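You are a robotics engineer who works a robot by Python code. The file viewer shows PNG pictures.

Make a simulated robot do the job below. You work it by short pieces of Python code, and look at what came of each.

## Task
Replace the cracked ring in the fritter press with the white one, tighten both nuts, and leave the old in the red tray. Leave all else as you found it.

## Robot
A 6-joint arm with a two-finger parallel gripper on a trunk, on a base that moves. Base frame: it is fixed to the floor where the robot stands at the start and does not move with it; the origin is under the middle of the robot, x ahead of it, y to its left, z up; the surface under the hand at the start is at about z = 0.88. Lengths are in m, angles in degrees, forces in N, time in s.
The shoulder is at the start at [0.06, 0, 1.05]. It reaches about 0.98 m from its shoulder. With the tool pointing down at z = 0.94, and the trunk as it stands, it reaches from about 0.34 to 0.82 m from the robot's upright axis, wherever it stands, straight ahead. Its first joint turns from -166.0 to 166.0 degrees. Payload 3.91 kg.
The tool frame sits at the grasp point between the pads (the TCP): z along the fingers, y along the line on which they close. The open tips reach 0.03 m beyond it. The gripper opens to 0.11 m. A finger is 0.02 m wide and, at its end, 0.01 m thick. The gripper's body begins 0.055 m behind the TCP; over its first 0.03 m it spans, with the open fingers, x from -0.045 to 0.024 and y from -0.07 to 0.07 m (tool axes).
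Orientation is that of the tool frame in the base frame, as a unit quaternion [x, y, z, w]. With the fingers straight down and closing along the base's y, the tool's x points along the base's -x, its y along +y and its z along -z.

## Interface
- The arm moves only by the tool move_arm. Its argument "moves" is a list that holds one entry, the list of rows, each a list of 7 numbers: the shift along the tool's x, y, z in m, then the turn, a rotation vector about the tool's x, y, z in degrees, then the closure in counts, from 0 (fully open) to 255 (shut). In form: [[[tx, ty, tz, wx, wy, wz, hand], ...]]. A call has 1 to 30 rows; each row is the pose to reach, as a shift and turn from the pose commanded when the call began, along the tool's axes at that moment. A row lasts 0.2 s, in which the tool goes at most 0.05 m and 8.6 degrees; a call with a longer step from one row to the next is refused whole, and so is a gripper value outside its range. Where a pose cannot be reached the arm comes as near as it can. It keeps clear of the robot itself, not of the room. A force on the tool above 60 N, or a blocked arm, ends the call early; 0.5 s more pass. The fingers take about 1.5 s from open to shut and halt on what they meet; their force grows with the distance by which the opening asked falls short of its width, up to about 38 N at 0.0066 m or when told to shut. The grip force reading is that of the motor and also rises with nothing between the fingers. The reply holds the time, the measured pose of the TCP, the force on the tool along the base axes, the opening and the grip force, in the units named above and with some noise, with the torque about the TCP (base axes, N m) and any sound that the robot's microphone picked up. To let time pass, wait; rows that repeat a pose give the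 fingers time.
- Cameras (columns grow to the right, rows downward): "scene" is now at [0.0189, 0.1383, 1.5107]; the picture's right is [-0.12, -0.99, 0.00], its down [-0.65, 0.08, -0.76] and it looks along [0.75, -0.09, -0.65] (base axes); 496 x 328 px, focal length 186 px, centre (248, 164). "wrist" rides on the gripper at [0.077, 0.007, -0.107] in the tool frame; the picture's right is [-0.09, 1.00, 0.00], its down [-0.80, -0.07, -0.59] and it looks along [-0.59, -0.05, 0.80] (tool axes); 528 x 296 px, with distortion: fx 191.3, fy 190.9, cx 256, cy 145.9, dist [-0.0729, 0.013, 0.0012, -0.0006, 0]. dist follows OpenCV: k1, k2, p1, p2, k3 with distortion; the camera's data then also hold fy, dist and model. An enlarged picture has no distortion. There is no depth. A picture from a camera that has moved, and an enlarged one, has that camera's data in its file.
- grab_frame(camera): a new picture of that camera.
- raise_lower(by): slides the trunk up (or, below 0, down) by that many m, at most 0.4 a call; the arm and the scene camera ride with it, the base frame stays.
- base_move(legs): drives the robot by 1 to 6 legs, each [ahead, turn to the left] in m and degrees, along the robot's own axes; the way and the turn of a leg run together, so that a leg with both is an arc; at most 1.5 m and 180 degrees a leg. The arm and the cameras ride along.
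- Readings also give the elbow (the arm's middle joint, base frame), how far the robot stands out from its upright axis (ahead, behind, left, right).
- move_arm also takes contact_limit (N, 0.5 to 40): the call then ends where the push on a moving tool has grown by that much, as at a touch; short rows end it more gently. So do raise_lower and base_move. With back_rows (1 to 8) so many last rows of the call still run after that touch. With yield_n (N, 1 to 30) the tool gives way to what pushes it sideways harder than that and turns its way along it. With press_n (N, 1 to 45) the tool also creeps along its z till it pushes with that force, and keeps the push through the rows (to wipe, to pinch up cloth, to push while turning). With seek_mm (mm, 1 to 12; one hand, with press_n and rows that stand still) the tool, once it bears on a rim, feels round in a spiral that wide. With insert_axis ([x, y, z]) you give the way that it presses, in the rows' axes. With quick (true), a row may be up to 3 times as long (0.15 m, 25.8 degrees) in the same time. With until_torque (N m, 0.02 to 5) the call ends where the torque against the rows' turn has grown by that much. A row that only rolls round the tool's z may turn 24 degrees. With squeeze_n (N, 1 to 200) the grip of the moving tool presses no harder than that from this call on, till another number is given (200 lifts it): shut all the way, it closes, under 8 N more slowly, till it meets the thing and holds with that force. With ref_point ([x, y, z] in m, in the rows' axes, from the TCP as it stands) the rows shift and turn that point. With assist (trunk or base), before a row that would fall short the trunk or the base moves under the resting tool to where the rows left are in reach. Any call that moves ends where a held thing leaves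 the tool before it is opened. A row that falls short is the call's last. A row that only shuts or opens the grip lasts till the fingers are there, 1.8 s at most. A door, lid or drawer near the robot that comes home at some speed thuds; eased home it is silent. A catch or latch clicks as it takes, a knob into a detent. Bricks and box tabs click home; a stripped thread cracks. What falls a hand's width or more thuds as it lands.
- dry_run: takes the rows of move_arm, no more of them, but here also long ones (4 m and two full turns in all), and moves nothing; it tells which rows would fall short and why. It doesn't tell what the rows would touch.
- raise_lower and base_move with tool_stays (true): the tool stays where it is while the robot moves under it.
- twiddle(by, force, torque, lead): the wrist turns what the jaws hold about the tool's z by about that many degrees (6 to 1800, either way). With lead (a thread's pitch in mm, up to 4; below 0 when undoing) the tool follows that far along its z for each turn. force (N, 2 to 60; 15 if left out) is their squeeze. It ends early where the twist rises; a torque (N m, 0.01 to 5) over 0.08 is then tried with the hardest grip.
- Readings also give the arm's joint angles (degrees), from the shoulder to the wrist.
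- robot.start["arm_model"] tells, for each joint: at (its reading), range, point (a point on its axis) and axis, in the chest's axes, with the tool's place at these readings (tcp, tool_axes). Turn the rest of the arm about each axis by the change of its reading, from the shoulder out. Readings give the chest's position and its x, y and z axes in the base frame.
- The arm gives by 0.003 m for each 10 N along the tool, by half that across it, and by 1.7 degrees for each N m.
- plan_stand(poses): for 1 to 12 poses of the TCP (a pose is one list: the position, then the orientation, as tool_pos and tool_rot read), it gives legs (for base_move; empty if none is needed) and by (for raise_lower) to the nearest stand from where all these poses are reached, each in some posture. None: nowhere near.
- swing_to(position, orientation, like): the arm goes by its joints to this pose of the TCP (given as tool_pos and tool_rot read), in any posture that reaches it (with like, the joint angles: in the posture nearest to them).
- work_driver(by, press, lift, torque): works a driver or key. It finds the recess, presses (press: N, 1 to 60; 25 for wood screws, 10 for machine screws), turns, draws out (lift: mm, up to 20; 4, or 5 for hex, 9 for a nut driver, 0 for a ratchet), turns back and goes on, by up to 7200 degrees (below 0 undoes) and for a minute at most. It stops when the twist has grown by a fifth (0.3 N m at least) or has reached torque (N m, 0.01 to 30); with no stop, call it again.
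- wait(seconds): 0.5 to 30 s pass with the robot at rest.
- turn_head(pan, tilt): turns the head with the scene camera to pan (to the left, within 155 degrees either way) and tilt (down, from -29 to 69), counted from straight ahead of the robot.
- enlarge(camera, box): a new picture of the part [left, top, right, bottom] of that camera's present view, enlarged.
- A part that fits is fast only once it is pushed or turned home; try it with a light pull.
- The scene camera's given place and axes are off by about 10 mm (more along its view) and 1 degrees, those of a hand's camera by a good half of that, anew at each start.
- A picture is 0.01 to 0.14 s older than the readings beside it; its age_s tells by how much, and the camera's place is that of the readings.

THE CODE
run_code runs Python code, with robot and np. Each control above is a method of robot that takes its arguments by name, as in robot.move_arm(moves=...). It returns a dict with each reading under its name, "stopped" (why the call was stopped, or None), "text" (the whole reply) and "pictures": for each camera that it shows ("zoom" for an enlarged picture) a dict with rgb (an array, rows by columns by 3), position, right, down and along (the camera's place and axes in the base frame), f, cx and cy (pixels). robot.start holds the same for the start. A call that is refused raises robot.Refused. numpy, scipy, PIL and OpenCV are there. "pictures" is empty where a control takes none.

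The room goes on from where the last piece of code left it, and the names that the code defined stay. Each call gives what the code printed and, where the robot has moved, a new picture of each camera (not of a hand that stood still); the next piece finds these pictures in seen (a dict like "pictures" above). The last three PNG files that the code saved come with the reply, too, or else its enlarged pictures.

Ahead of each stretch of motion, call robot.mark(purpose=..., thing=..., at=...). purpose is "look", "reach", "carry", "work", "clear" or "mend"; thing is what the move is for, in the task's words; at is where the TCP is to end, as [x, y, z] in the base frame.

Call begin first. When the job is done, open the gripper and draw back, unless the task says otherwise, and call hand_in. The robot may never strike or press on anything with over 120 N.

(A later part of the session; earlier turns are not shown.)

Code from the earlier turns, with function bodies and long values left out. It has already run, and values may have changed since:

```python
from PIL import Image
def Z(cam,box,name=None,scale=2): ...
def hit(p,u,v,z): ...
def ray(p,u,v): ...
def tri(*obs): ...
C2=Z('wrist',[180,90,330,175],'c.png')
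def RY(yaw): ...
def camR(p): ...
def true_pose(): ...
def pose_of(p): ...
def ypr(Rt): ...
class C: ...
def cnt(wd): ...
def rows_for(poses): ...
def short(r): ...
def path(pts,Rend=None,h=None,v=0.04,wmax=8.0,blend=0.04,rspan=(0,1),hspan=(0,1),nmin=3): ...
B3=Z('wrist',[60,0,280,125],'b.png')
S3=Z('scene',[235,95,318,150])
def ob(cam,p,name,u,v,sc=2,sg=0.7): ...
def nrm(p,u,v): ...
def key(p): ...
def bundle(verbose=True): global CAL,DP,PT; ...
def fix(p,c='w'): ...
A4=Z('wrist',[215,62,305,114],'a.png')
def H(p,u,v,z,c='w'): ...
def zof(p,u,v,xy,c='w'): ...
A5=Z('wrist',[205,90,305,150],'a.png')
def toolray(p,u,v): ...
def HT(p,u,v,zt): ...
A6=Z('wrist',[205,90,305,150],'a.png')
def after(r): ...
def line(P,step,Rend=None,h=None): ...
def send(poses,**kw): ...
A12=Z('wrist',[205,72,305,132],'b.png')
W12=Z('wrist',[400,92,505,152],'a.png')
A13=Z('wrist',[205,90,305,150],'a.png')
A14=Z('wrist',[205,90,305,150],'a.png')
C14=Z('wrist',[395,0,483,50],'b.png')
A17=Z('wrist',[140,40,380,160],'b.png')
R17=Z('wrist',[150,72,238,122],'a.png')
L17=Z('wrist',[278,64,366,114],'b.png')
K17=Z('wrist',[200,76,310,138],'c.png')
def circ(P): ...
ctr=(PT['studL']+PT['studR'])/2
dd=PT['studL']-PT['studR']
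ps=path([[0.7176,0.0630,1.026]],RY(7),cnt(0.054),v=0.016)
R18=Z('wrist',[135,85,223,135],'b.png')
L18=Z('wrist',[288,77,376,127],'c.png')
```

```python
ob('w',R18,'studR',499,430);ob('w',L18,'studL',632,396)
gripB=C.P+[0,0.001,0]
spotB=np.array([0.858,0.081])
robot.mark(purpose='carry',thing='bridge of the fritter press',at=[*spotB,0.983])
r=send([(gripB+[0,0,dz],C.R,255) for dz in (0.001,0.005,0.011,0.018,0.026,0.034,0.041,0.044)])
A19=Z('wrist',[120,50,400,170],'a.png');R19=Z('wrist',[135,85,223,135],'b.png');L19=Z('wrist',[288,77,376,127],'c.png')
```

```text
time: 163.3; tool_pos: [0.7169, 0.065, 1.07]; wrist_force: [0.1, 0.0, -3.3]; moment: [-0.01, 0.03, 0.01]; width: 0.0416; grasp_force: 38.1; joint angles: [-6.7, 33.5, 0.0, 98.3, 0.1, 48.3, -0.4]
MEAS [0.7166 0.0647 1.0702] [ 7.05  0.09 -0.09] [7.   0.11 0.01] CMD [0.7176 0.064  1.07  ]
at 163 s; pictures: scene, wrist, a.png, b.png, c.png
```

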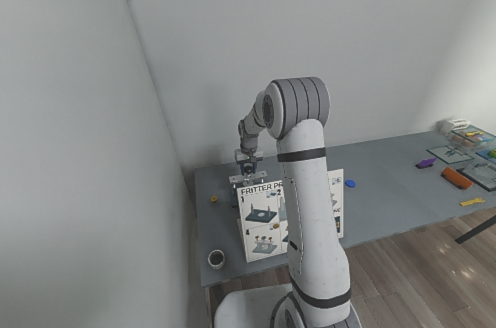

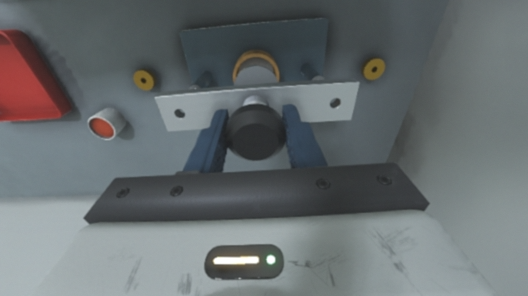

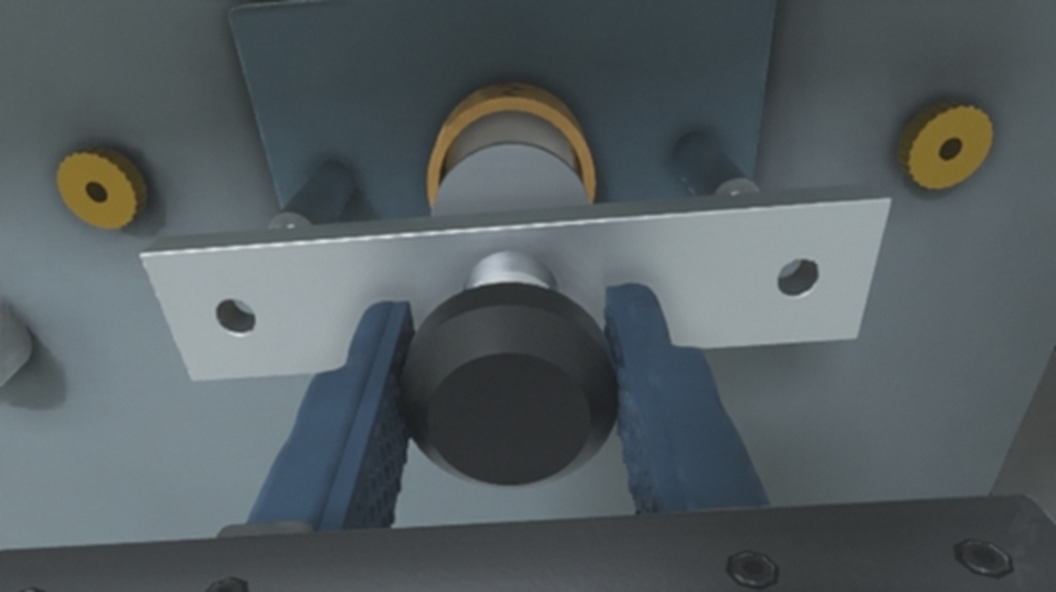

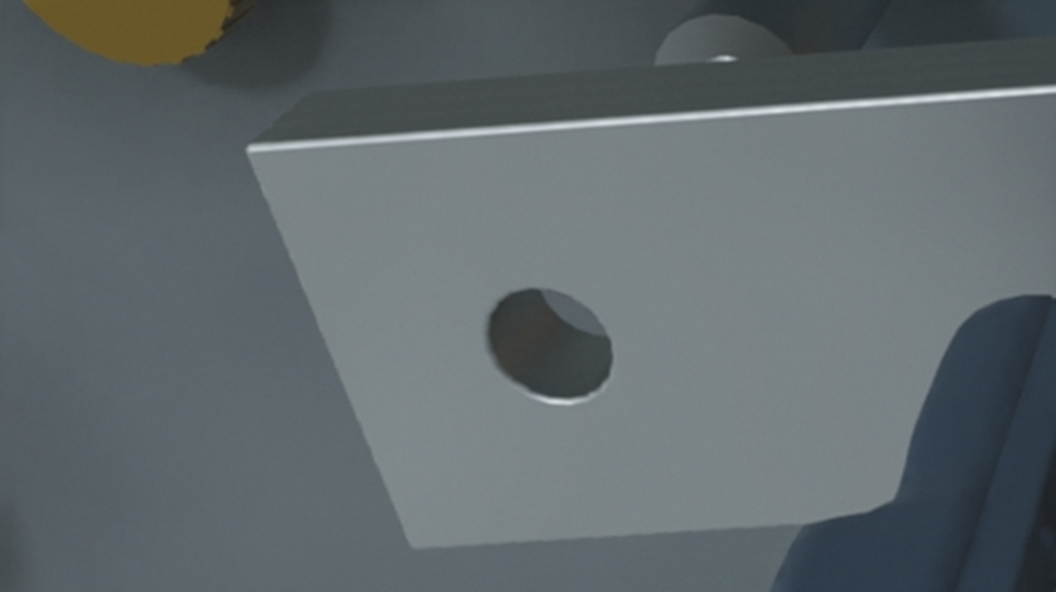

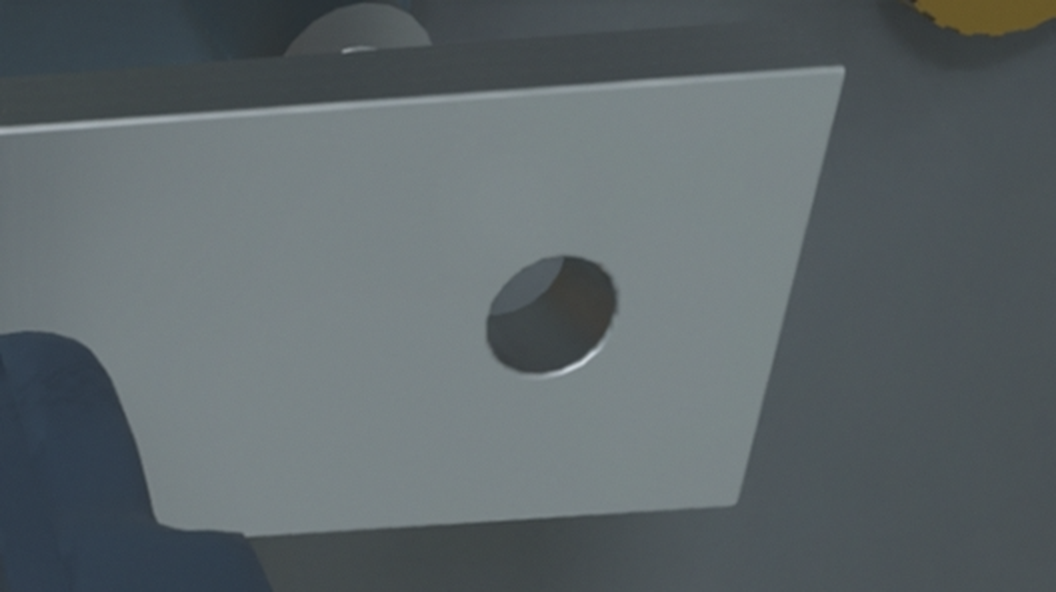

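```python
r=send(path([[*spotB,1.07],[*spotB,0.995]],RY(7),v=0.03,blend=0.05))
if not r['stopped']:
    r=send(line([*spotB,0.970],0.002),contact_limit=4)
A20=Z('wrist',[120,50,400,170],'a.png')
```

```text
time: 166.1; tool_pos: [0.8544, 0.0819, 0.993]; wrist_force: [-0.8, 0.1, -2.1]; moment: [-0.03, 0.06, -0.02]; width: 0.0416; grasp_force: 38.1; joint angles: [-6.8, 57.8, 0.0, 63.9, 0.1, 58.4, -0.3]
MEAS [0.8554 0.081  0.9931] [ 6.97  0.07 -0.02] [7.   0.11 0.01] CMD [0.858 0.081 0.995]
time: 168.5; tool_pos: [0.8573, 0.0825, 0.9821]; wrist_force: [-0.8, 0.3, -0.7]; moment: [0.0, -0.02, -0.01]; width: 0.0416; grasp_force: 37.7; joint angles: [-6.8, 59.1, 0.0, 63.2, 0.1, 57.8, -0.3]; stopped in row 9: the force on the tool changed by as much as was asked; the commanded pose now lies on the row's line, as far along as the tool got
MEAS [0.8573 0.0826 0.9822] [ 6.99  0.07 -0.05] [7.   0.11 0.01] CMD [0.858  0.081  0.9822]
at 168 s; pictures: scene, wrist, a.png
```

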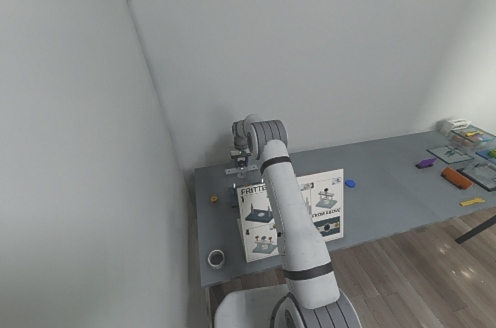

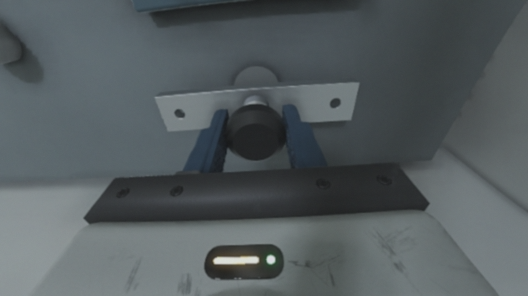

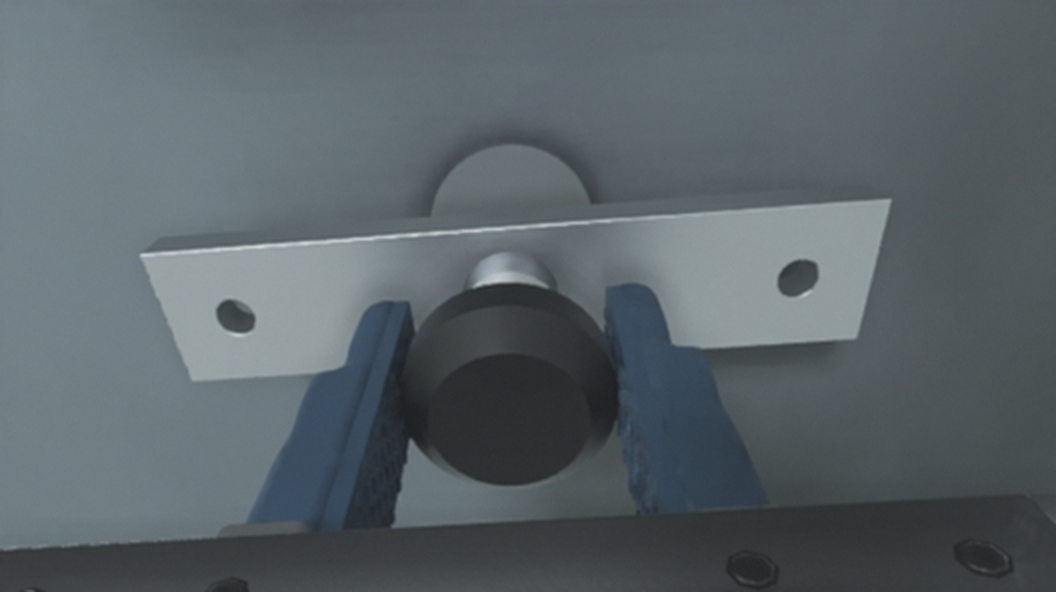

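```python
putB=C.P.copy()
robot.mark(purpose='clear',thing='bridge of the fritter press',at=C.P.tolist())
r=send([(C.P,C.R,cnt(0.062))])
A21=Z('wrist',[120,50,400,170],'a.png')
def clearance(P):
    S=np.array([0.168,0,1.1806]);W=np.array(P)+[0,0,0.205];e=(W-S)*[1,1,0];rr=np.linalg.norm(e);e/=rr;dz=W[2]-S[2];d=np.hypot(rr,dz)
    aw=np.arccos((0.372**2+d*d-0.402**2)/(2*0.372*d))-np.arctan2(dz,rr);up=np.array([0,0,1.])
    E=W+0.372*(-e*np.cos(aw)+up*np.sin(aw));a2=aw+np.radians(5.9);F=W+0.3*(-e*np.cos(a2)+up*np.sin(a2))
    t=np.linspace(0,1,100)[:,None];card=PT['cardTL']+(PT['cardTR']-PT['cardTL'])*t
    f=lambda A,B:np.linalg.norm((A+(B-A)*t)[:,None]-card[None],axis=2).min().round(3)
    return dict(fore=f(W,F),upper=f(S,E),hand=f(np.array(P),W))
tc=[H(B3,u,v,0.905) for u,v in [(197,293),(468,232),(574,472),(339,513)]];print(np.round(tc,3),np.mean(tc,0))
print(tri((fix(B3),202/2,297/2),(fix(C2),246/2,242/2)),tri((fix(B3),341/2,509/2),(fix(C2),322/2,468/2)))
for P in ([0.717,0.064,0.938],[0.735,-0.34,0.92],[0.742,-0.355,0.92],[0.4156,0.225,0.915],[0.4156,0.225,1.1]): print(P,clearance(P))
```

```text
time: 169.0; tool_pos: [0.8578, 0.0806, 0.982]; wrist_force: [0.5, 0.6, 0.4]; mean force: [-0.05, -0.11, -0.45]; moment: [0.03, 0.04, -0.01]; width: 0.0623; grasp_force: 0.0; joint angles: [-6.7, 59.1, 0.0, 63.2, 0.1, 57.8, -0.4]
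MEAS [0.8572 0.081  0.9821] [7.01 0.19 0.03] [7.   0.11 0.01] CMD [0.858  0.081  0.9822]
[[ 0.683 -0.426  0.905]
 [ 0.667 -0.268  0.905]
 [ 0.797 -0.258  0.905]
 [ 0.811 -0.416  0.905]] [ 0.73940154 -0.34211634  0.905     ]
(array([ 0.6846, -0.421 ,  0.9099]), array([0.0003, 0.0003])) (array([ 0.8086, -0.4124,  0.9059]), array([0.0001, 0.0001]))
[0.717, 0.064, 0.938] {'fore': np.float64(0.136), 'upper': np.float64(0.268), 'hand': np.float64(0.165)}
[0.735, -0.34, 0.92] {'fore': np.float64(0.091), 'upper': np.float64(0.227), 'hand': np.float64(0.152)}
[0.742, -0.355, 0.92] {'fore': np.float64(0.093), 'upper': np.float64(0.217), 'hand': np.float64(0.164)}
[0.4156, 0.225, 0.915] {'fore': np.float64(0.161), 'upper': np.float64(0.338), 'hand': np.float64(0.163)}
[0.4156, 0.225, 1.1] {'fore': np.float64(0.227), 'upper': np.float64(0.389), 'hand': np.float64(0.161)}
at 169 s; pictures: scene, wrist, a.png
```

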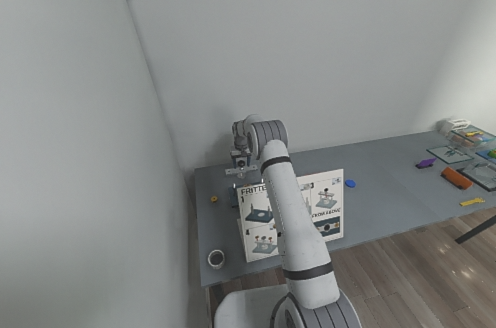

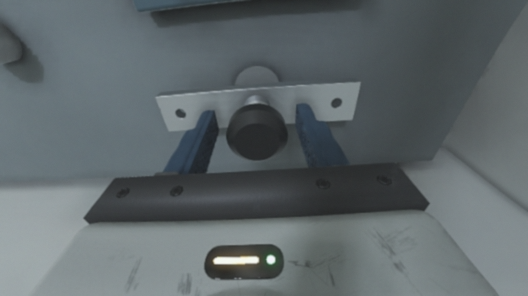

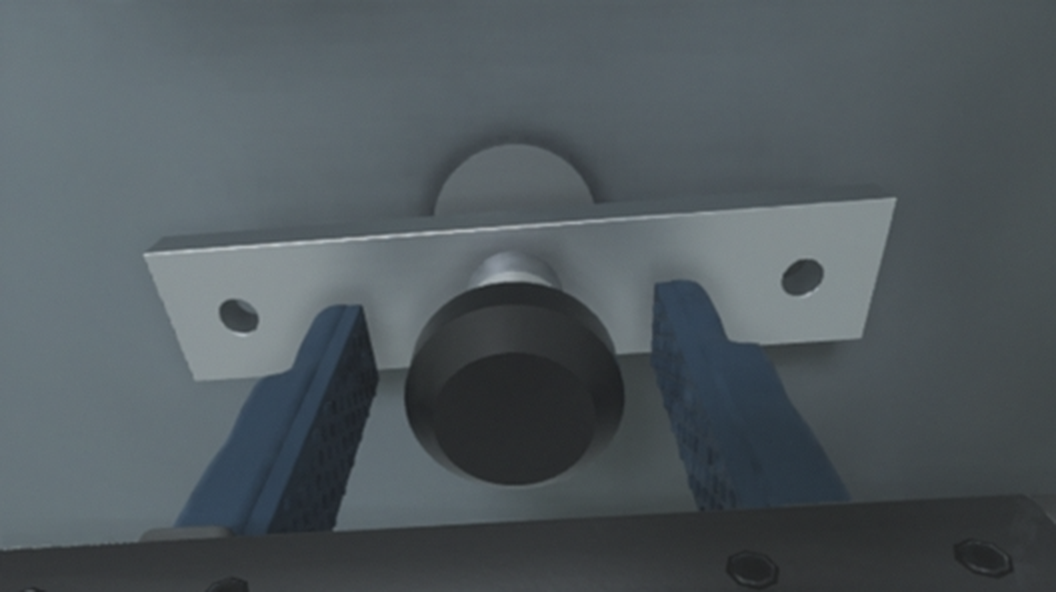

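```python
robot.mark(purpose='reach',thing='cracked ring',at=[ctr[0],ctr[1],0.938])
r=send(path([[*spotB,1.05],[0.7176,0.0636,1.05],[0.7176,0.0636,0.972]],RY(97),cnt(0.08),v=0.035,blend=[0.03,0.05],rspan=(0.1,0.9),hspan=(0.2,0.6)))
A22=Z('wrist',[180,55,330,150],'a.png')
```

```text
time: 173.0; tool_pos: [0.7175, 0.0649, 0.972]; wrist_force: [0.8, -0.3, 0.7]; moment: [-0.01, 0.02, 0.02]; width: 0.0787; grasp_force: 0.1; joint angles: [-6.7, 42.7, 0.0, 99.8, 0.1, 37.5, -90.5]
MEAS [0.7177 0.0648 0.9729] [97.03 -0.08 -0.05] [97.22 -0.16 -0.01] CMD [0.7176 0.0636 0.972 ]
at 173 s; pictures: scene, wrist, a.png
```

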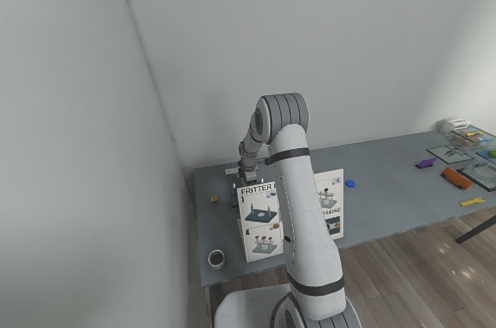

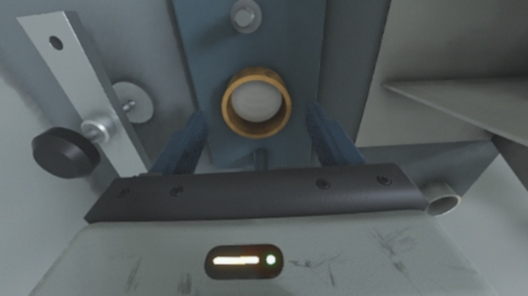

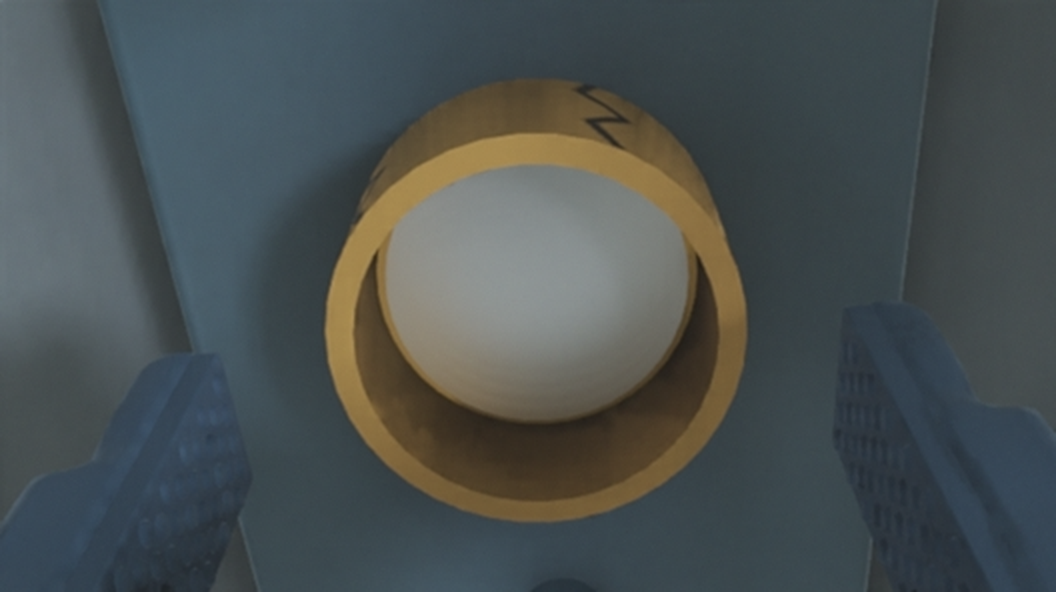

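```python
pp=[(533,133),(325,330),(539,523),(747,322)]
for z in (0.927,0.929,0.931): print(z,circ([H(A22,u,v,z) for u,v in pp]),circ([HT(A22,u,v,0.9725-z) for u,v in pp]))
ps=path([[0.7172,0.0632,0.939]],RY(97),cnt(0.072),v=0.016)
r=send(ps+[(ps[-1][0],RY(97),255)],squeeze_n=15)
A23=Z('wrist',[180,75,330,170],'a.png')
```

```text
0.927 (array([0.7177, 0.0658]), np.float64(0.0304), np.float64(0.0)) (array([-0.0006,  0.0002]), np.float64(0.0302), np.float64(0.0))
0.929 (array([0.7177, 0.0648]), np.float64(0.03), np.float64(0.0)) (array([0.0004, 0.0003]), np.float64(0.0298), np.float64(0.0))
0.931 (array([0.7177, 0.0639]), np.float64(0.0296), np.float64(0.0)) (array([0.0014, 0.0003]), np.float64(0.0294), np.float64(0.0))
time: 175.5; tool_pos: [0.7171, 0.0639, 0.94]; wrist_force: [0.4, 0.1, 0.4]; moment: [-0.02, -0.01, 0.0]; width: 0.0589; grasp_force: 14.2; joint angles: [-6.7, 46.2, 0.0, 99.7, 0.1, 34.3, -90.5]
MEAS [0.7169 0.0642 0.9403] [97.08 -0.04  0.06] [97.13 -0.1   0.24] CMD [0.7172 0.0632 0.939 ]
at 175 s; pictures: scene, wrist, a.png
```

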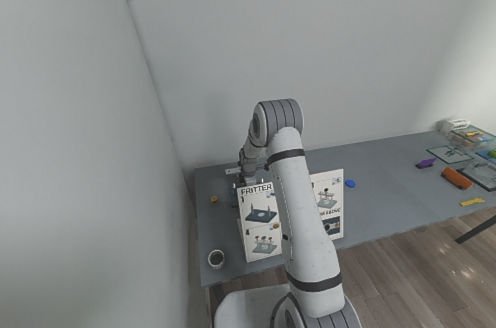

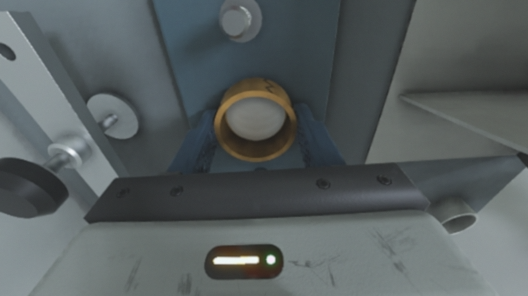

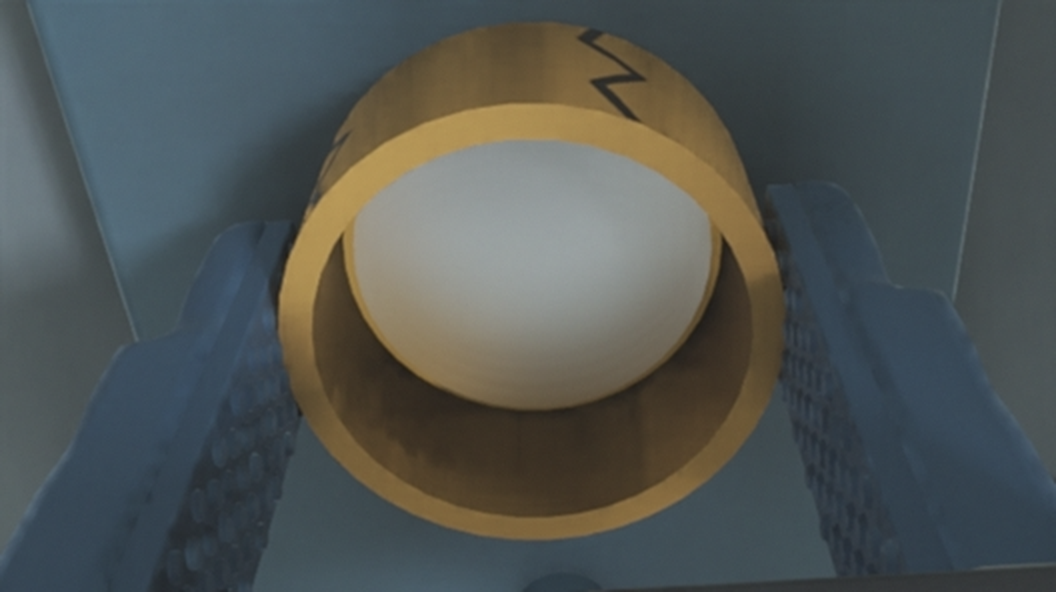

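```python
gripRing=C.P.copy();gripRingM=C.M.copy();POST23=Z('wrist',[195,0,283,50])
tray=np.array([0.741,-0.344])
robot.mark(purpose='carry',thing='cracked ring',at=[*tray,0.922])
p0=C.P.copy()
pre=[(p0+[0,0,0.003],C.R,255)]
ps=path([[p0[0],p0[1],1.07],[*tray,1.05],[*tray,0.934]],RY(70),v=0.045,blend=[0.04,0.08],rspan=(0.25,0.8))
print(len(ps),robot.dry_run(moves=[rows_for(pre+ps)])['text'])
r=send(pre+ps)
A24=Z('wrist',[130,30,380,175],'a.png')
```

```text
17 every row is in reach
time: 179.3; tool_pos: [0.7404, -0.3429, 0.9353]; wrist_force: [-0.4, 0.6, 0.0]; moment: [0.02, 0.01, -0.02]; width: 0.0589; grasp_force: 14.4; joint angles: [30.8, 59.2, 0.0, 71.5, -0.3, 49.3, -100.8]
MEAS [ 0.7401 -0.3428  0.9352] [70.15  0.13  0.12] [70.21  0.19  0.13] CMD [ 0.741 -0.344  0.934]
at 179 s; pictures: scene, wrist, a.png
```

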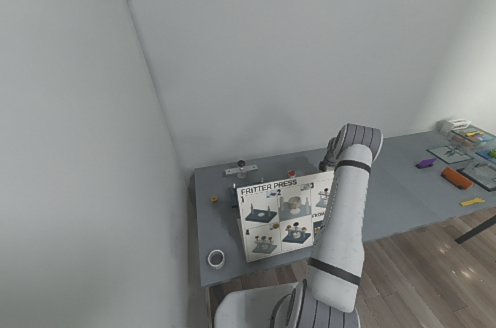

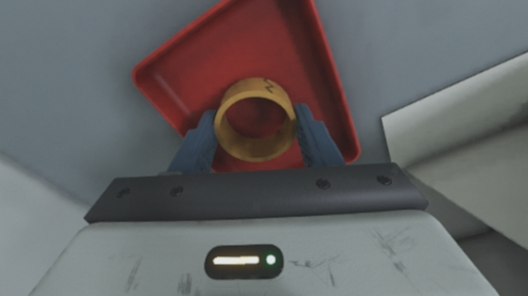

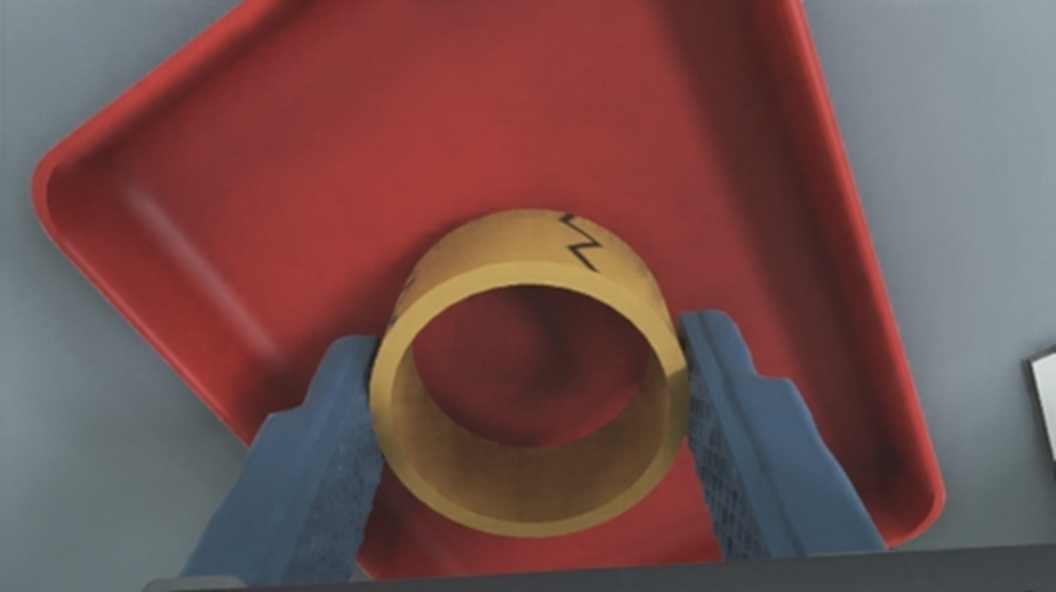

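```python
r=send(line([*tray,0.912],0.002),contact_limit=3)
if r['stopped']:
    robot.mark(purpose='clear',thing='cracked ring',at=C.P.tolist())
    r=send([(C.P,C.R,cnt(0.073))])
Image.fromarray(S3['rgb'].astype(np.uint8)).resize((992,656),Image.LANCZOS).save('b.png')
S25=Z('scene',[170,150,340,290],'a.png')
ob('w',W12,'white',531,356,sg=2);bundle(False);wr=PT['white'];print(wr)
ps=path([[*tray,1.25],[wr[0],wr[1],1.25],[wr[0],wr[1],0.965]],RY(185),cnt(0.085),v=0.048,blend=[0.16,0.11],rspan=(0.1,0.8),hspan=(0.2,0.4))
print(len(ps),robot.dry_run(moves=[rows_for(ps)])['text'])
t=np.linspace(0,1,100)[:,None];card=np.r_[PT['cardTL']+(PT['cardTR']-PT['cardTL'])*t,PT['cardTL']+(PT['cardBL']-PT['cardTL'])*t]
for P,Rt,h in ps: print(P.round(3),ypr(Rt)[0],np.linalg.norm(card-(P-[0,0,0.03]),axis=1).min().round(3),np.linalg.norm(card-(P+Rt.apply([0.09,0,-0.12])),axis=1).min().round(3),{k:float(v) for k,v in clearance(P).items()})
```

```text
time: 181.6; tool_pos: [0.7416, -0.3428, 0.9226]; wrist_force: [0.6, -0.5, 1.0]; moment: [0.0, 0.02, 0.01]; width: 0.0589; grasp_force: 14.0; joint angles: [30.9, 60.6, 0.0, 70.8, -0.2, 48.6, -100.9]; stopped in row 9: the force on the tool changed by as much as was asked; the commanded pose now lies on the row's line, as far along as the tool got
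MEAS [ 0.742  -0.3432  0.9223] [70.13  0.12 -0.07] [70.21  0.19  0.13] CMD [ 0.741  -0.344   0.9223]
time: 182.4; tool_pos: [0.7404, -0.3435, 0.9222]; wrist_force: [0.9, 0.6, 0.5]; mean force: [0.06, -0.21, 0.39]; moment: [-0.01, -0.01, -0.01]; width: 0.0732; grasp_force: 0.1; joint angles: [30.9, 60.5, 0.0, 71.1, -0.2, 48.5, -100.9]
MEAS [ 0.7402 -0.3441  0.9224] [70.13  0.15 -0.03] [70.21  0.19  0.13] CMD [ 0.741  -0.344   0.9223]
[0.41588279 0.22420817 0.90660605]
28 every row is in reach
[ 0.741 -0.344  0.93 ] 70.0 0.292 0.206 {'fore': 0.099, 'upper': 0.227, 'hand': 0.158}
[ 0.741 -0.344  0.953] 70.0 0.272 0.196 {'fore': 0.112, 'upper': 0.24, 'hand': 0.158}
[ 0.741 -0.344  0.992] 70.0 0.242 0.186 {'fore': 0.136, 'upper': 0.26, 'hand': 0.158}
[ 0.741 -0.344  1.039] 70.0 0.209 0.183 {'fore': 0.168, 'upper': 0.279, 'hand': 0.158}
[ 0.741 -0.344  1.085] 76.57 0.182 0.2 {'fore': 0.201, 'upper': 0.294, 'hand': 0.158}
[ 0.739 -0.341  1.132] 83.14 0.161 0.223 {'fore': 0.236, 'upper': 0.307, 'hand': 0.155}
[ 0.733 -0.329  1.176] 89.71 0.145 0.243 {'fore': 0.27, 'upper': 0.321, 'hand': 0.148}
[ 0.719 -0.306  1.214] 96.29 0.133 0.255 {'fore': 0.299, 'upper': 0.337, 'hand': 0.144}
[ 0.699 -0.271  1.238] 102.86 0.124 0.257 {'fore': 0.316, 'upper': 0.353, 'hand': 0.141}
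[ 0.677 -0.232  1.248] 109.43 0.115 0.252 {'fore': 0.32, 'upper': 0.366, 'hand': 0.136}
[ 0.654 -0.192  1.25 ] 116.0 0.103 0.246 {'fore': 0.318, 'upper': 0.375, 'hand': 0.127}
[ 0.631 -0.151  1.25 ] 122.57 0.092 0.243 {'fore': 0.314, 'upper': 0.381, 'hand': 0.117}
[ 0.608 -0.111  1.25 ] 129.14 0.083 0.24 {'fore': 0.312, 'upper': 0.386, 'hand': 0.11}
[ 0.584 -0.07   1.25 ] 135.71 0.077 0.236 {'fore': 0.31, 'upper': 0.388, 'hand': 0.106}
[ 0.561 -0.03   1.25 ] 142.29 0.075 0.233 {'fore': 0.31, 'upper': 0.39, 'hand': 0.105}
[0.538 0.011 1.25 ] 148.86 0.077 0.231 {'fore': 0.31, 'upper': 0.39, 'hand': 0.106}
[0.515 0.051 1.25 ] 155.43 0.084 0.228 {'fore': 0.312, 'upper': 0.39, 'hand': 0.111}
[0.492 0.092 1.25 ] 162.0 0.093 0.226 {'fore': 0.315, 'upper': 0.39, 'hand': 0.119}
[0.469 0.132 1.25 ] 168.57 0.106 0.225 {'fore': 0.319, 'upper': 0.39, 'hand': 0.129}
[0.446 0.172 1.242] 175.14 0.127 0.221 {'fore': 0.321, 'upper': 0.39, 'hand': 0.145}
[0.427 0.205 1.217] -178.29 0.145 0.209 {'fore': 0.31, 'upper': 0.39, 'hand': 0.157}
[0.418 0.221 1.175] -175.0 0.146 0.184 {'fore': 0.282, 'upper': 0.39, 'hand': 0.16}
[0.416 0.224 1.128] -175.0 0.135 0.152 {'fore': 0.247, 'upper': 0.39, 'hand': 0.161}
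[0.416 0.224 1.082] -175.0 0.123 0.125 {'fore': 0.214, 'upper': 0.388, 'hand': 0.161}
[0.416 0.224 1.035] -175.0 0.115 0.112 {'fore': 0.186, 'upper': 0.382, 'hand': 0.161}
[0.416 0.224 0.996] -175.0 0.112 0.109 {'fore': 0.17, 'upper': 0.372, 'hand': 0.161}
[0.416 0.224 0.973] -175.0 0.111 0.109 {'fore': 0.164, 'upper': 0.365, 'hand': 0.161}
[0.416 0.224 0.965] -175.0 0.111 0.109 {'fore': 0.162, 'upper': 0.362, 'hand': 0.161}
at 182 s; pictures: scene, wrist, b.png, a.png
```

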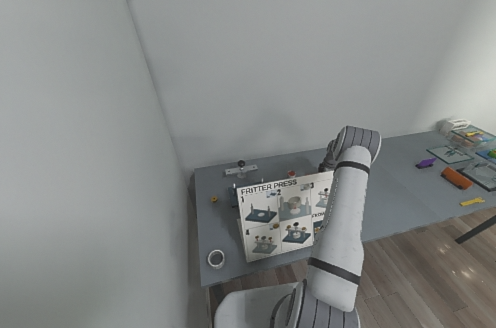

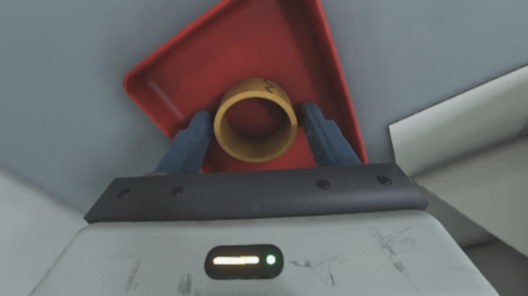

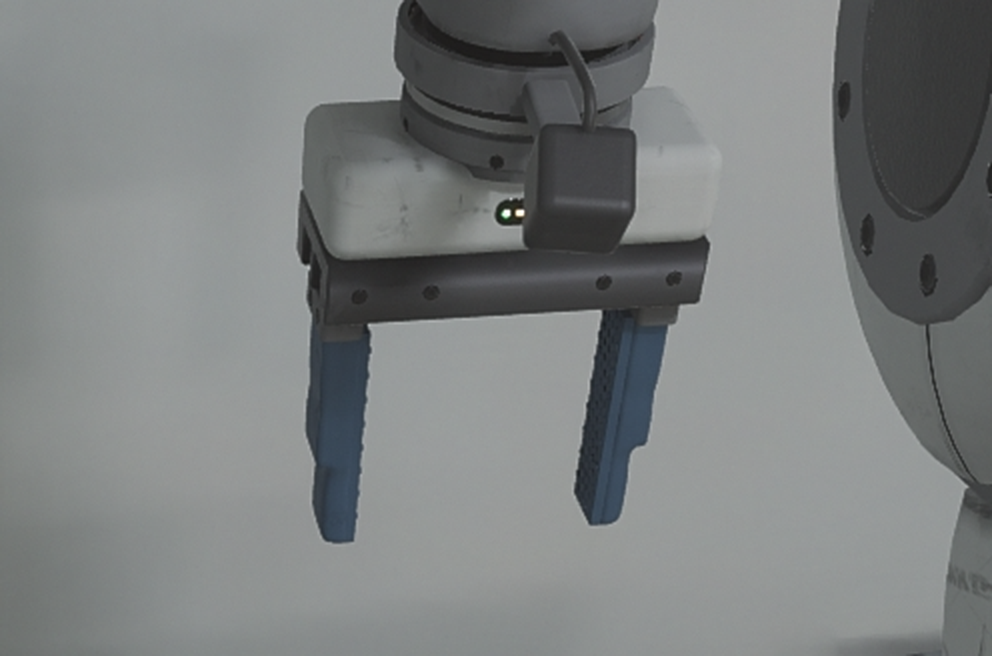

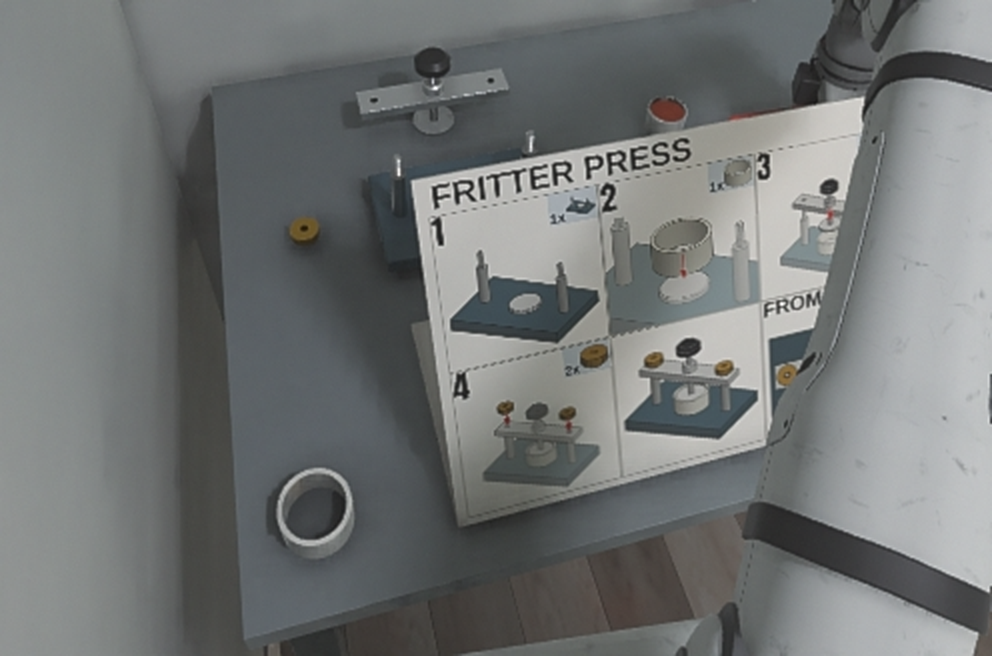

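```python
robot.mark(purpose='reach',thing='white ring',at=[wr[0],wr[1],0.918])
r=send(ps)
A26=Z('wrist',[180,55,330,150],'a.png')
```

```text
time: 188.6; tool_pos: [0.4159, 0.2257, 0.9632]; wrist_force: [1.1, -0.1, 0.3]; moment: [-0.01, -0.04, -0.03]; width: 0.0836; grasp_force: 0.1; joint angles: [-42.3, 26.7, 0.0, 140.0, 0.4, 13.0, -143.1]
MEAS [0.4153 0.2264 0.9642] [-175.16    0.07   -0.26] [-174.96    0.12   -0.22] CMD [0.4159 0.2242 0.965 ]
at 189 s; pictures: scene, wrist, a.png
```

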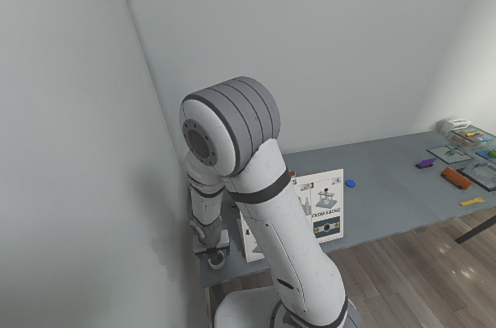

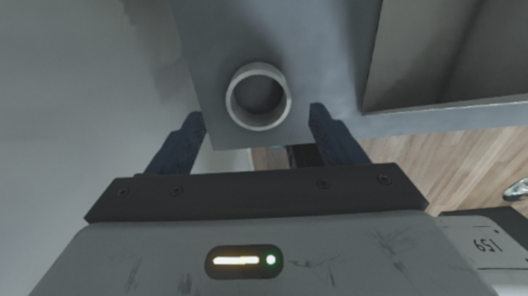

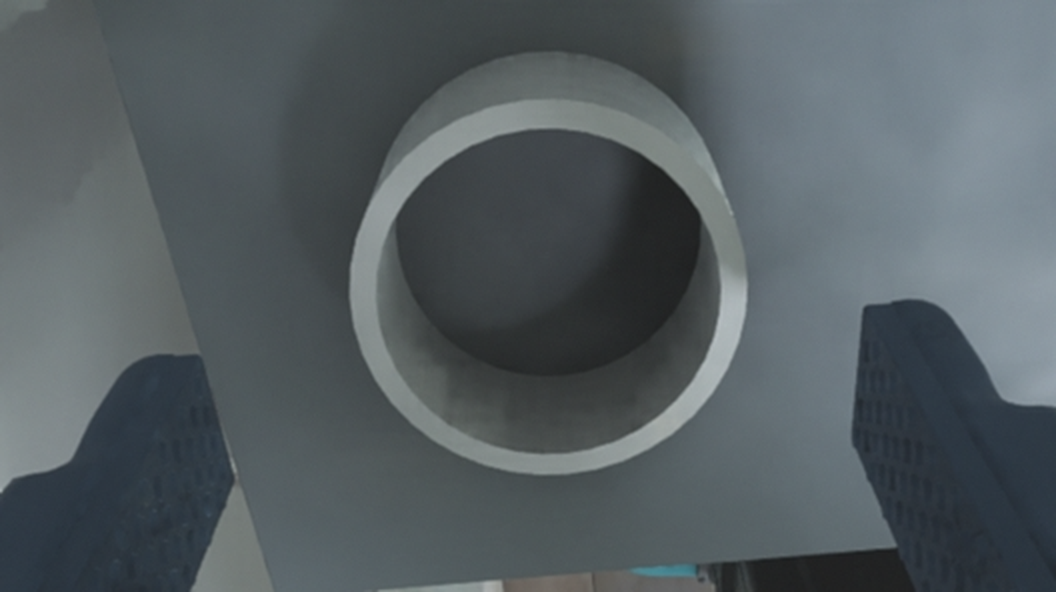

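```python
pp=[(548,98),(349,285),(550,475),(747,283)]
for z in (0.906,0.908,0.910): print(z,circ([H(A26,u,v,z) for u,v in pp]),circ([HT(A26,u,v,0.9642-z) for u,v in pp]))
pp23=[(535,102),(278,320),(535,541),(785,315)]
for zt in (0.010,0.012): print('old',zt,circ([HT(A23,u,v,zt) for u,v in pp23]))
off=circ([HT(A26,u,v,0.0562) for u,v in pp])[0]
tg=C.M+C.R.apply([*off,0]);tg[2]=0.9195;tg[1]-=0.0006;print(tg)
assert np.linalg.norm(off)<0.006
ps=path([tg],RY(185),cnt(0.074),v=0.018)
r=send(ps+[(ps[-1][0],RY(185),255)],squeeze_n=25)
A27=Z('wrist',[180,75,330,170],'a.png')
```

```text
0.906 (array([0.4148, 0.2254]), np.float64(0.0303), np.float64(0.0)) (array([0.0004, 0.002 ]), np.float64(0.0301), np.float64(0.0))
0.908 (array([0.4156, 0.2254]), np.float64(0.0299), np.float64(0.0)) (array([0.0012, 0.002 ]), np.float64(0.0298), np.float64(0.0))
0.91 (array([0.4165, 0.2254]), np.float64(0.0296), np.float64(0.0)) (array([0.0021, 0.0021]), np.float64(0.0294), np.float64(0.0))
old 0.01 (array([ 0.0003, -0.0002]), np.float64(0.0296), np.float64(0.0001))
old 0.012 (array([-0.001 , -0.0003]), np.float64(0.0302), np.float64(0.0001))
[0.41662356 0.223886   0.9195    ]
time: 190.9; tool_pos: [0.4145, 0.2227, 0.9195]; wrist_force: [0.2, -0.5, 0.1]; moment: [-0.01, 0.02, 0.04]; width: 0.0577; grasp_force: 22.3; joint angles: [-42.0, 34.4, 0.0, 139.7, 1.0, 5.8, -143.9]
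MEAS [0.4146 0.2233 0.9199] [-175.16   -0.07   -0.09] [-174.96    0.01   -0.11] CMD [0.4166 0.2239 0.9195]
at 191 s; pictures: scene, wrist, a.png
```

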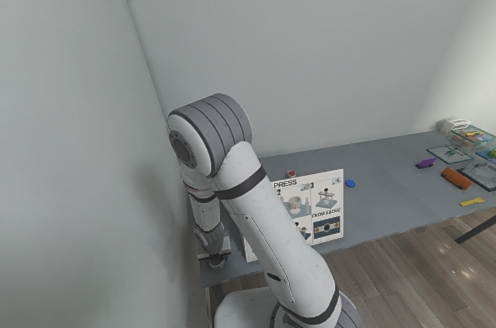

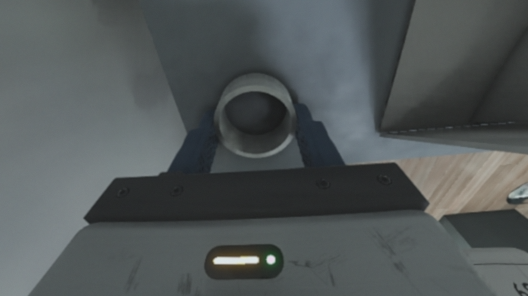

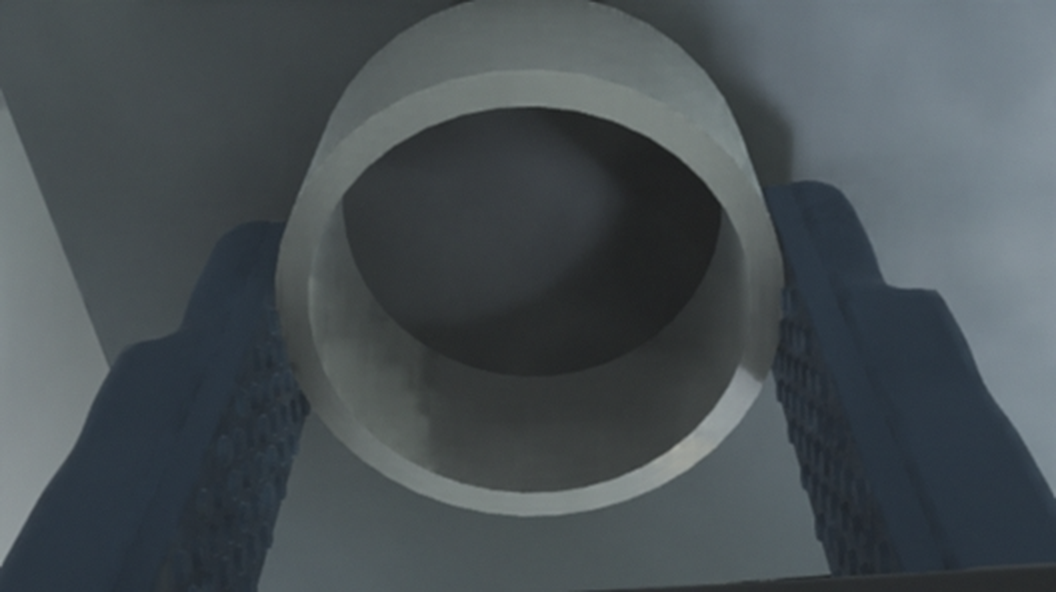

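```python
pp27=[(527,69),(275,290),(532,516),(783,285)]
for zt in (0.010,0.0113,0.013): print('new',zt,circ([HT(A27,u,v,zt) for u,v in pp27]),'old',circ([HT(A23,u,v,zt) for u,v in pp23]))
offW=circ([HT(A27,u,v,0.0113) for u,v in pp27])[0]
tg=np.array([ctr[0]+0.0002,ctr[1]+0.0002,0.956])-RY(97).apply([*offW,0]);print(tg)
p0=C.P.copy()
ps=path([[p0[0],p0[1],1.245],[tg[0],tg[1],1.245],tg],RY(97),v=0.045,blend=[0.10,0.11],rspan=(0.3,0.75))
print(len(ps),robot.dry_run(moves=[rows_for(ps)])['text'])
m=min(np.linalg.norm(card-(P-[0,0,0.04]),axis=1).min() for P,Rt,h in ps);print('ring-card',m)
assert m>0.055
robot.mark(purpose='carry',thing='white ring',at=[tg[0],tg[1],0.940])
r=send(ps)
A28=Z('wrist',[180,60,330,160],'a.png');P28=Z('wrist',[195,0,283,50],'b.png')
Image.fromarray(POST23['rgb'].astype(np.uint8)).resize((1056,592),Image.LANCZOS).save('c.png')
```

```text
new 0.01 (array([ 0.0041, -0.0001]), np.float64(0.0292), np.float64(0.0001)) old (array([ 0.0003, -0.0002]), np.float64(0.0296), np.float64(0.0001))
new 0.0113 (array([ 0.0034, -0.0002]), np.float64(0.0295), np.float64(0.0001)) old (array([-0.0005, -0.0002]), np.float64(0.03), np.float64(0.0001))
new 0.013 (array([ 0.0024, -0.0003]), np.float64(0.0299), np.float64(0.0001)) old (array([-0.0016, -0.0003]), np.float64(0.0304), np.float64(0.0001))
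[0.7165141  0.06749221 0.956     ]
28 every row is in reach
ring-card 0.06616920019037911
time: 197.1; tool_pos: [0.716, 0.0687, 0.9541]; wrist_force: [-0.1, -0.7, -0.1]; moment: [-0.02, -0.01, -0.01]; width: 0.0577; grasp_force: 21.9; joint angles: [-7.1, 44.5, 0.0, 100.1, -0.1, 35.2, -89.9]
MEAS [0.7155 0.0682 0.9544] [97.01  0.02 -0.25] [96.97 -0.08 -0.09] CMD [0.7165 0.0675 0.956 ]
at 197 s; pictures: scene, wrist, a.png, b.png, c.png
```

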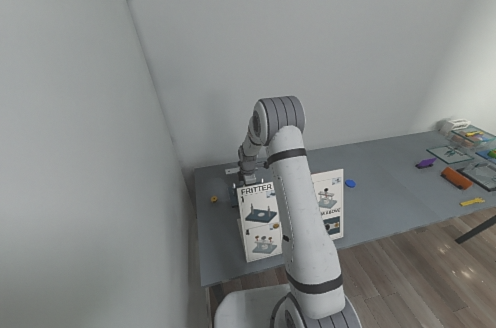

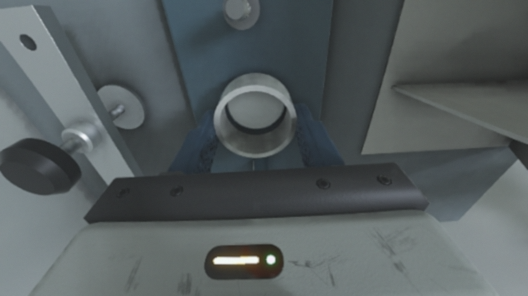

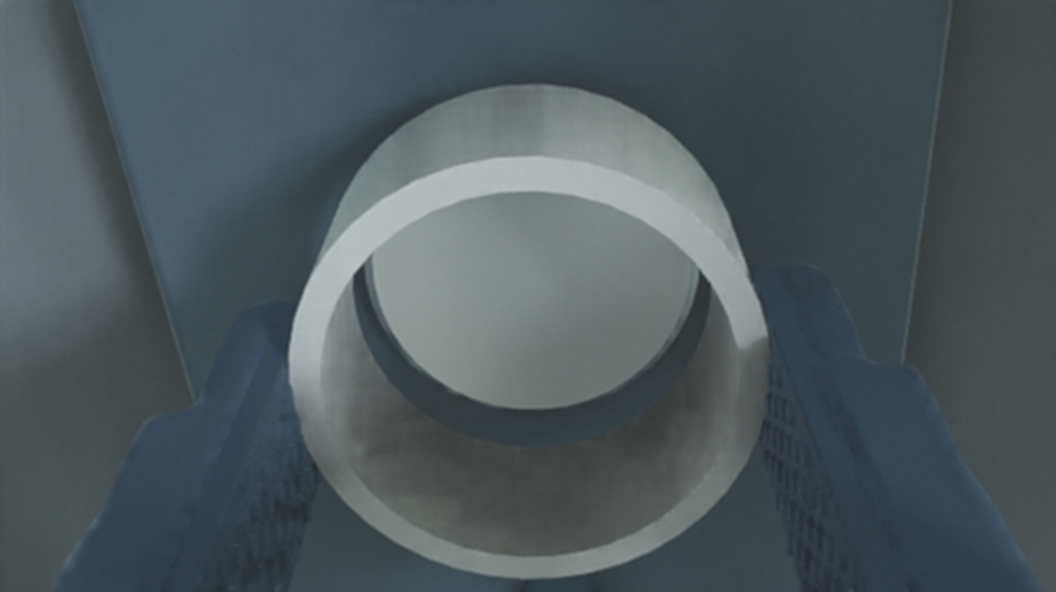

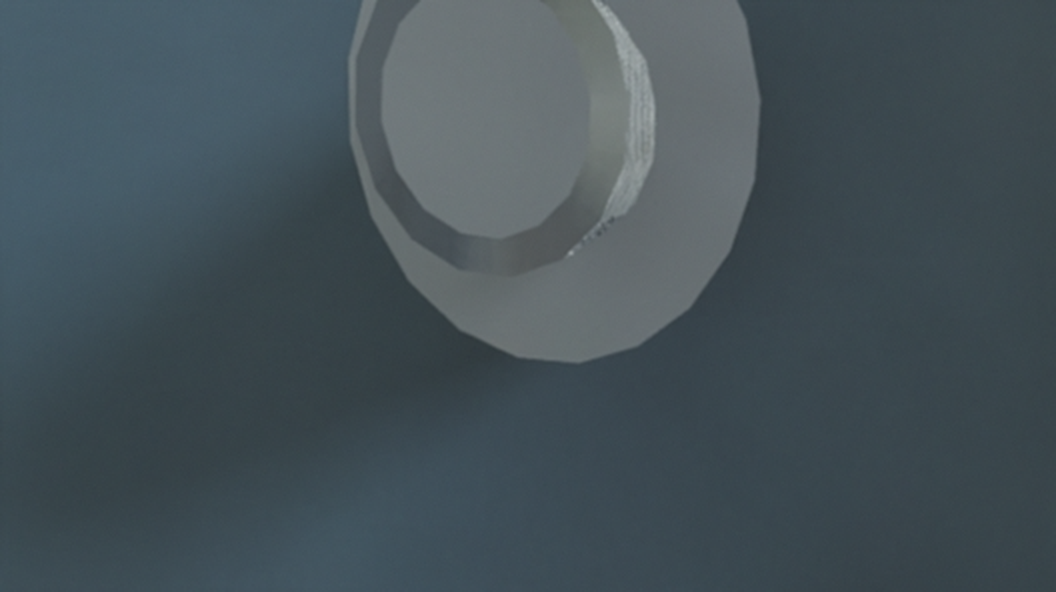

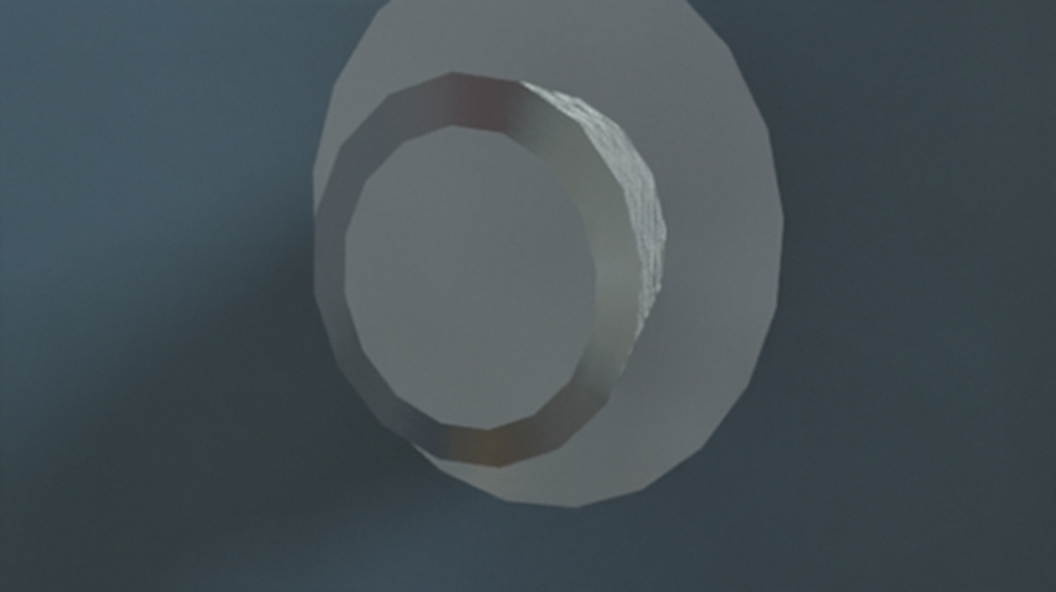

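```python
s_now=HT(P28,487,113,0.9544-0.9897);s_old=HT(POST23,471,282,0.9403-0.9897)
print('stud',s_now,s_old,s_now-s_old)
for zb in (0.902,0.905):
    print('boss now',circ([HT(A28,u,v,0.9544-zb) for u,v in [(373,268),(535,409),(694,268)]]),'old',circ([HT(A23,u,v,0.9403-zb) for u,v in [(354,245),(535,405),(711,245)]]))
print('ring now',circ([HT(A28,u,v,0.0128) for u,v in [(527,156),(289,365),(530,579),(769,360)]]))
```

```text
stud [ 0.07348868 -0.00013758 -0.0353    ] [ 0.07010873  0.00037742 -0.0494    ] [ 0.00337995 -0.000515    0.0141    ]
boss now (array([ 0.0014, -0.0001]), np.float64(0.0248), np.float64(0.0)) old (array([-0.0024, -0.0005]), np.float64(0.0246), np.float64(0.0))
boss now (array([0.0027, 0.    ]), np.float64(0.0243), np.float64(0.0)) old (array([-0.0008, -0.0003]), np.float64(0.0241), np.float64(0.0))
ring now (array([ 0.0025, -0.0003]), np.float64(0.0299), np.float64(0.0001))
at 197 s; pictures: none, as the robot has not moved
```

```python
r=send(line([C.P[0],C.P[1]-0.0003,0.934],0.002),contact_limit=6)
A29=Z('wrist',[180,60,330,160],'a.png')
```

```text
time: 199.6; tool_pos: [0.7161, 0.0672, 0.9417]; wrist_force: [1.1, -0.2, 2.5]; moment: [-0.01, 0.0, 0.02]; width: 0.0577; grasp_force: 22.0; joint angles: [-7.0, 45.9, 0.0, 99.9, -0.1, 33.9, -89.9]; stopped in row 10: the force on the tool changed by as much as was asked; the commanded pose now lies on the row's line, as far along as the tool got
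MEAS [0.7169 0.0679 0.9414] [96.91  0.01 -0.29] [96.97 -0.08 -0.09] CMD [0.7165 0.0673 0.9414]
at 200 s; pictures: scene, wrist, a.png
```

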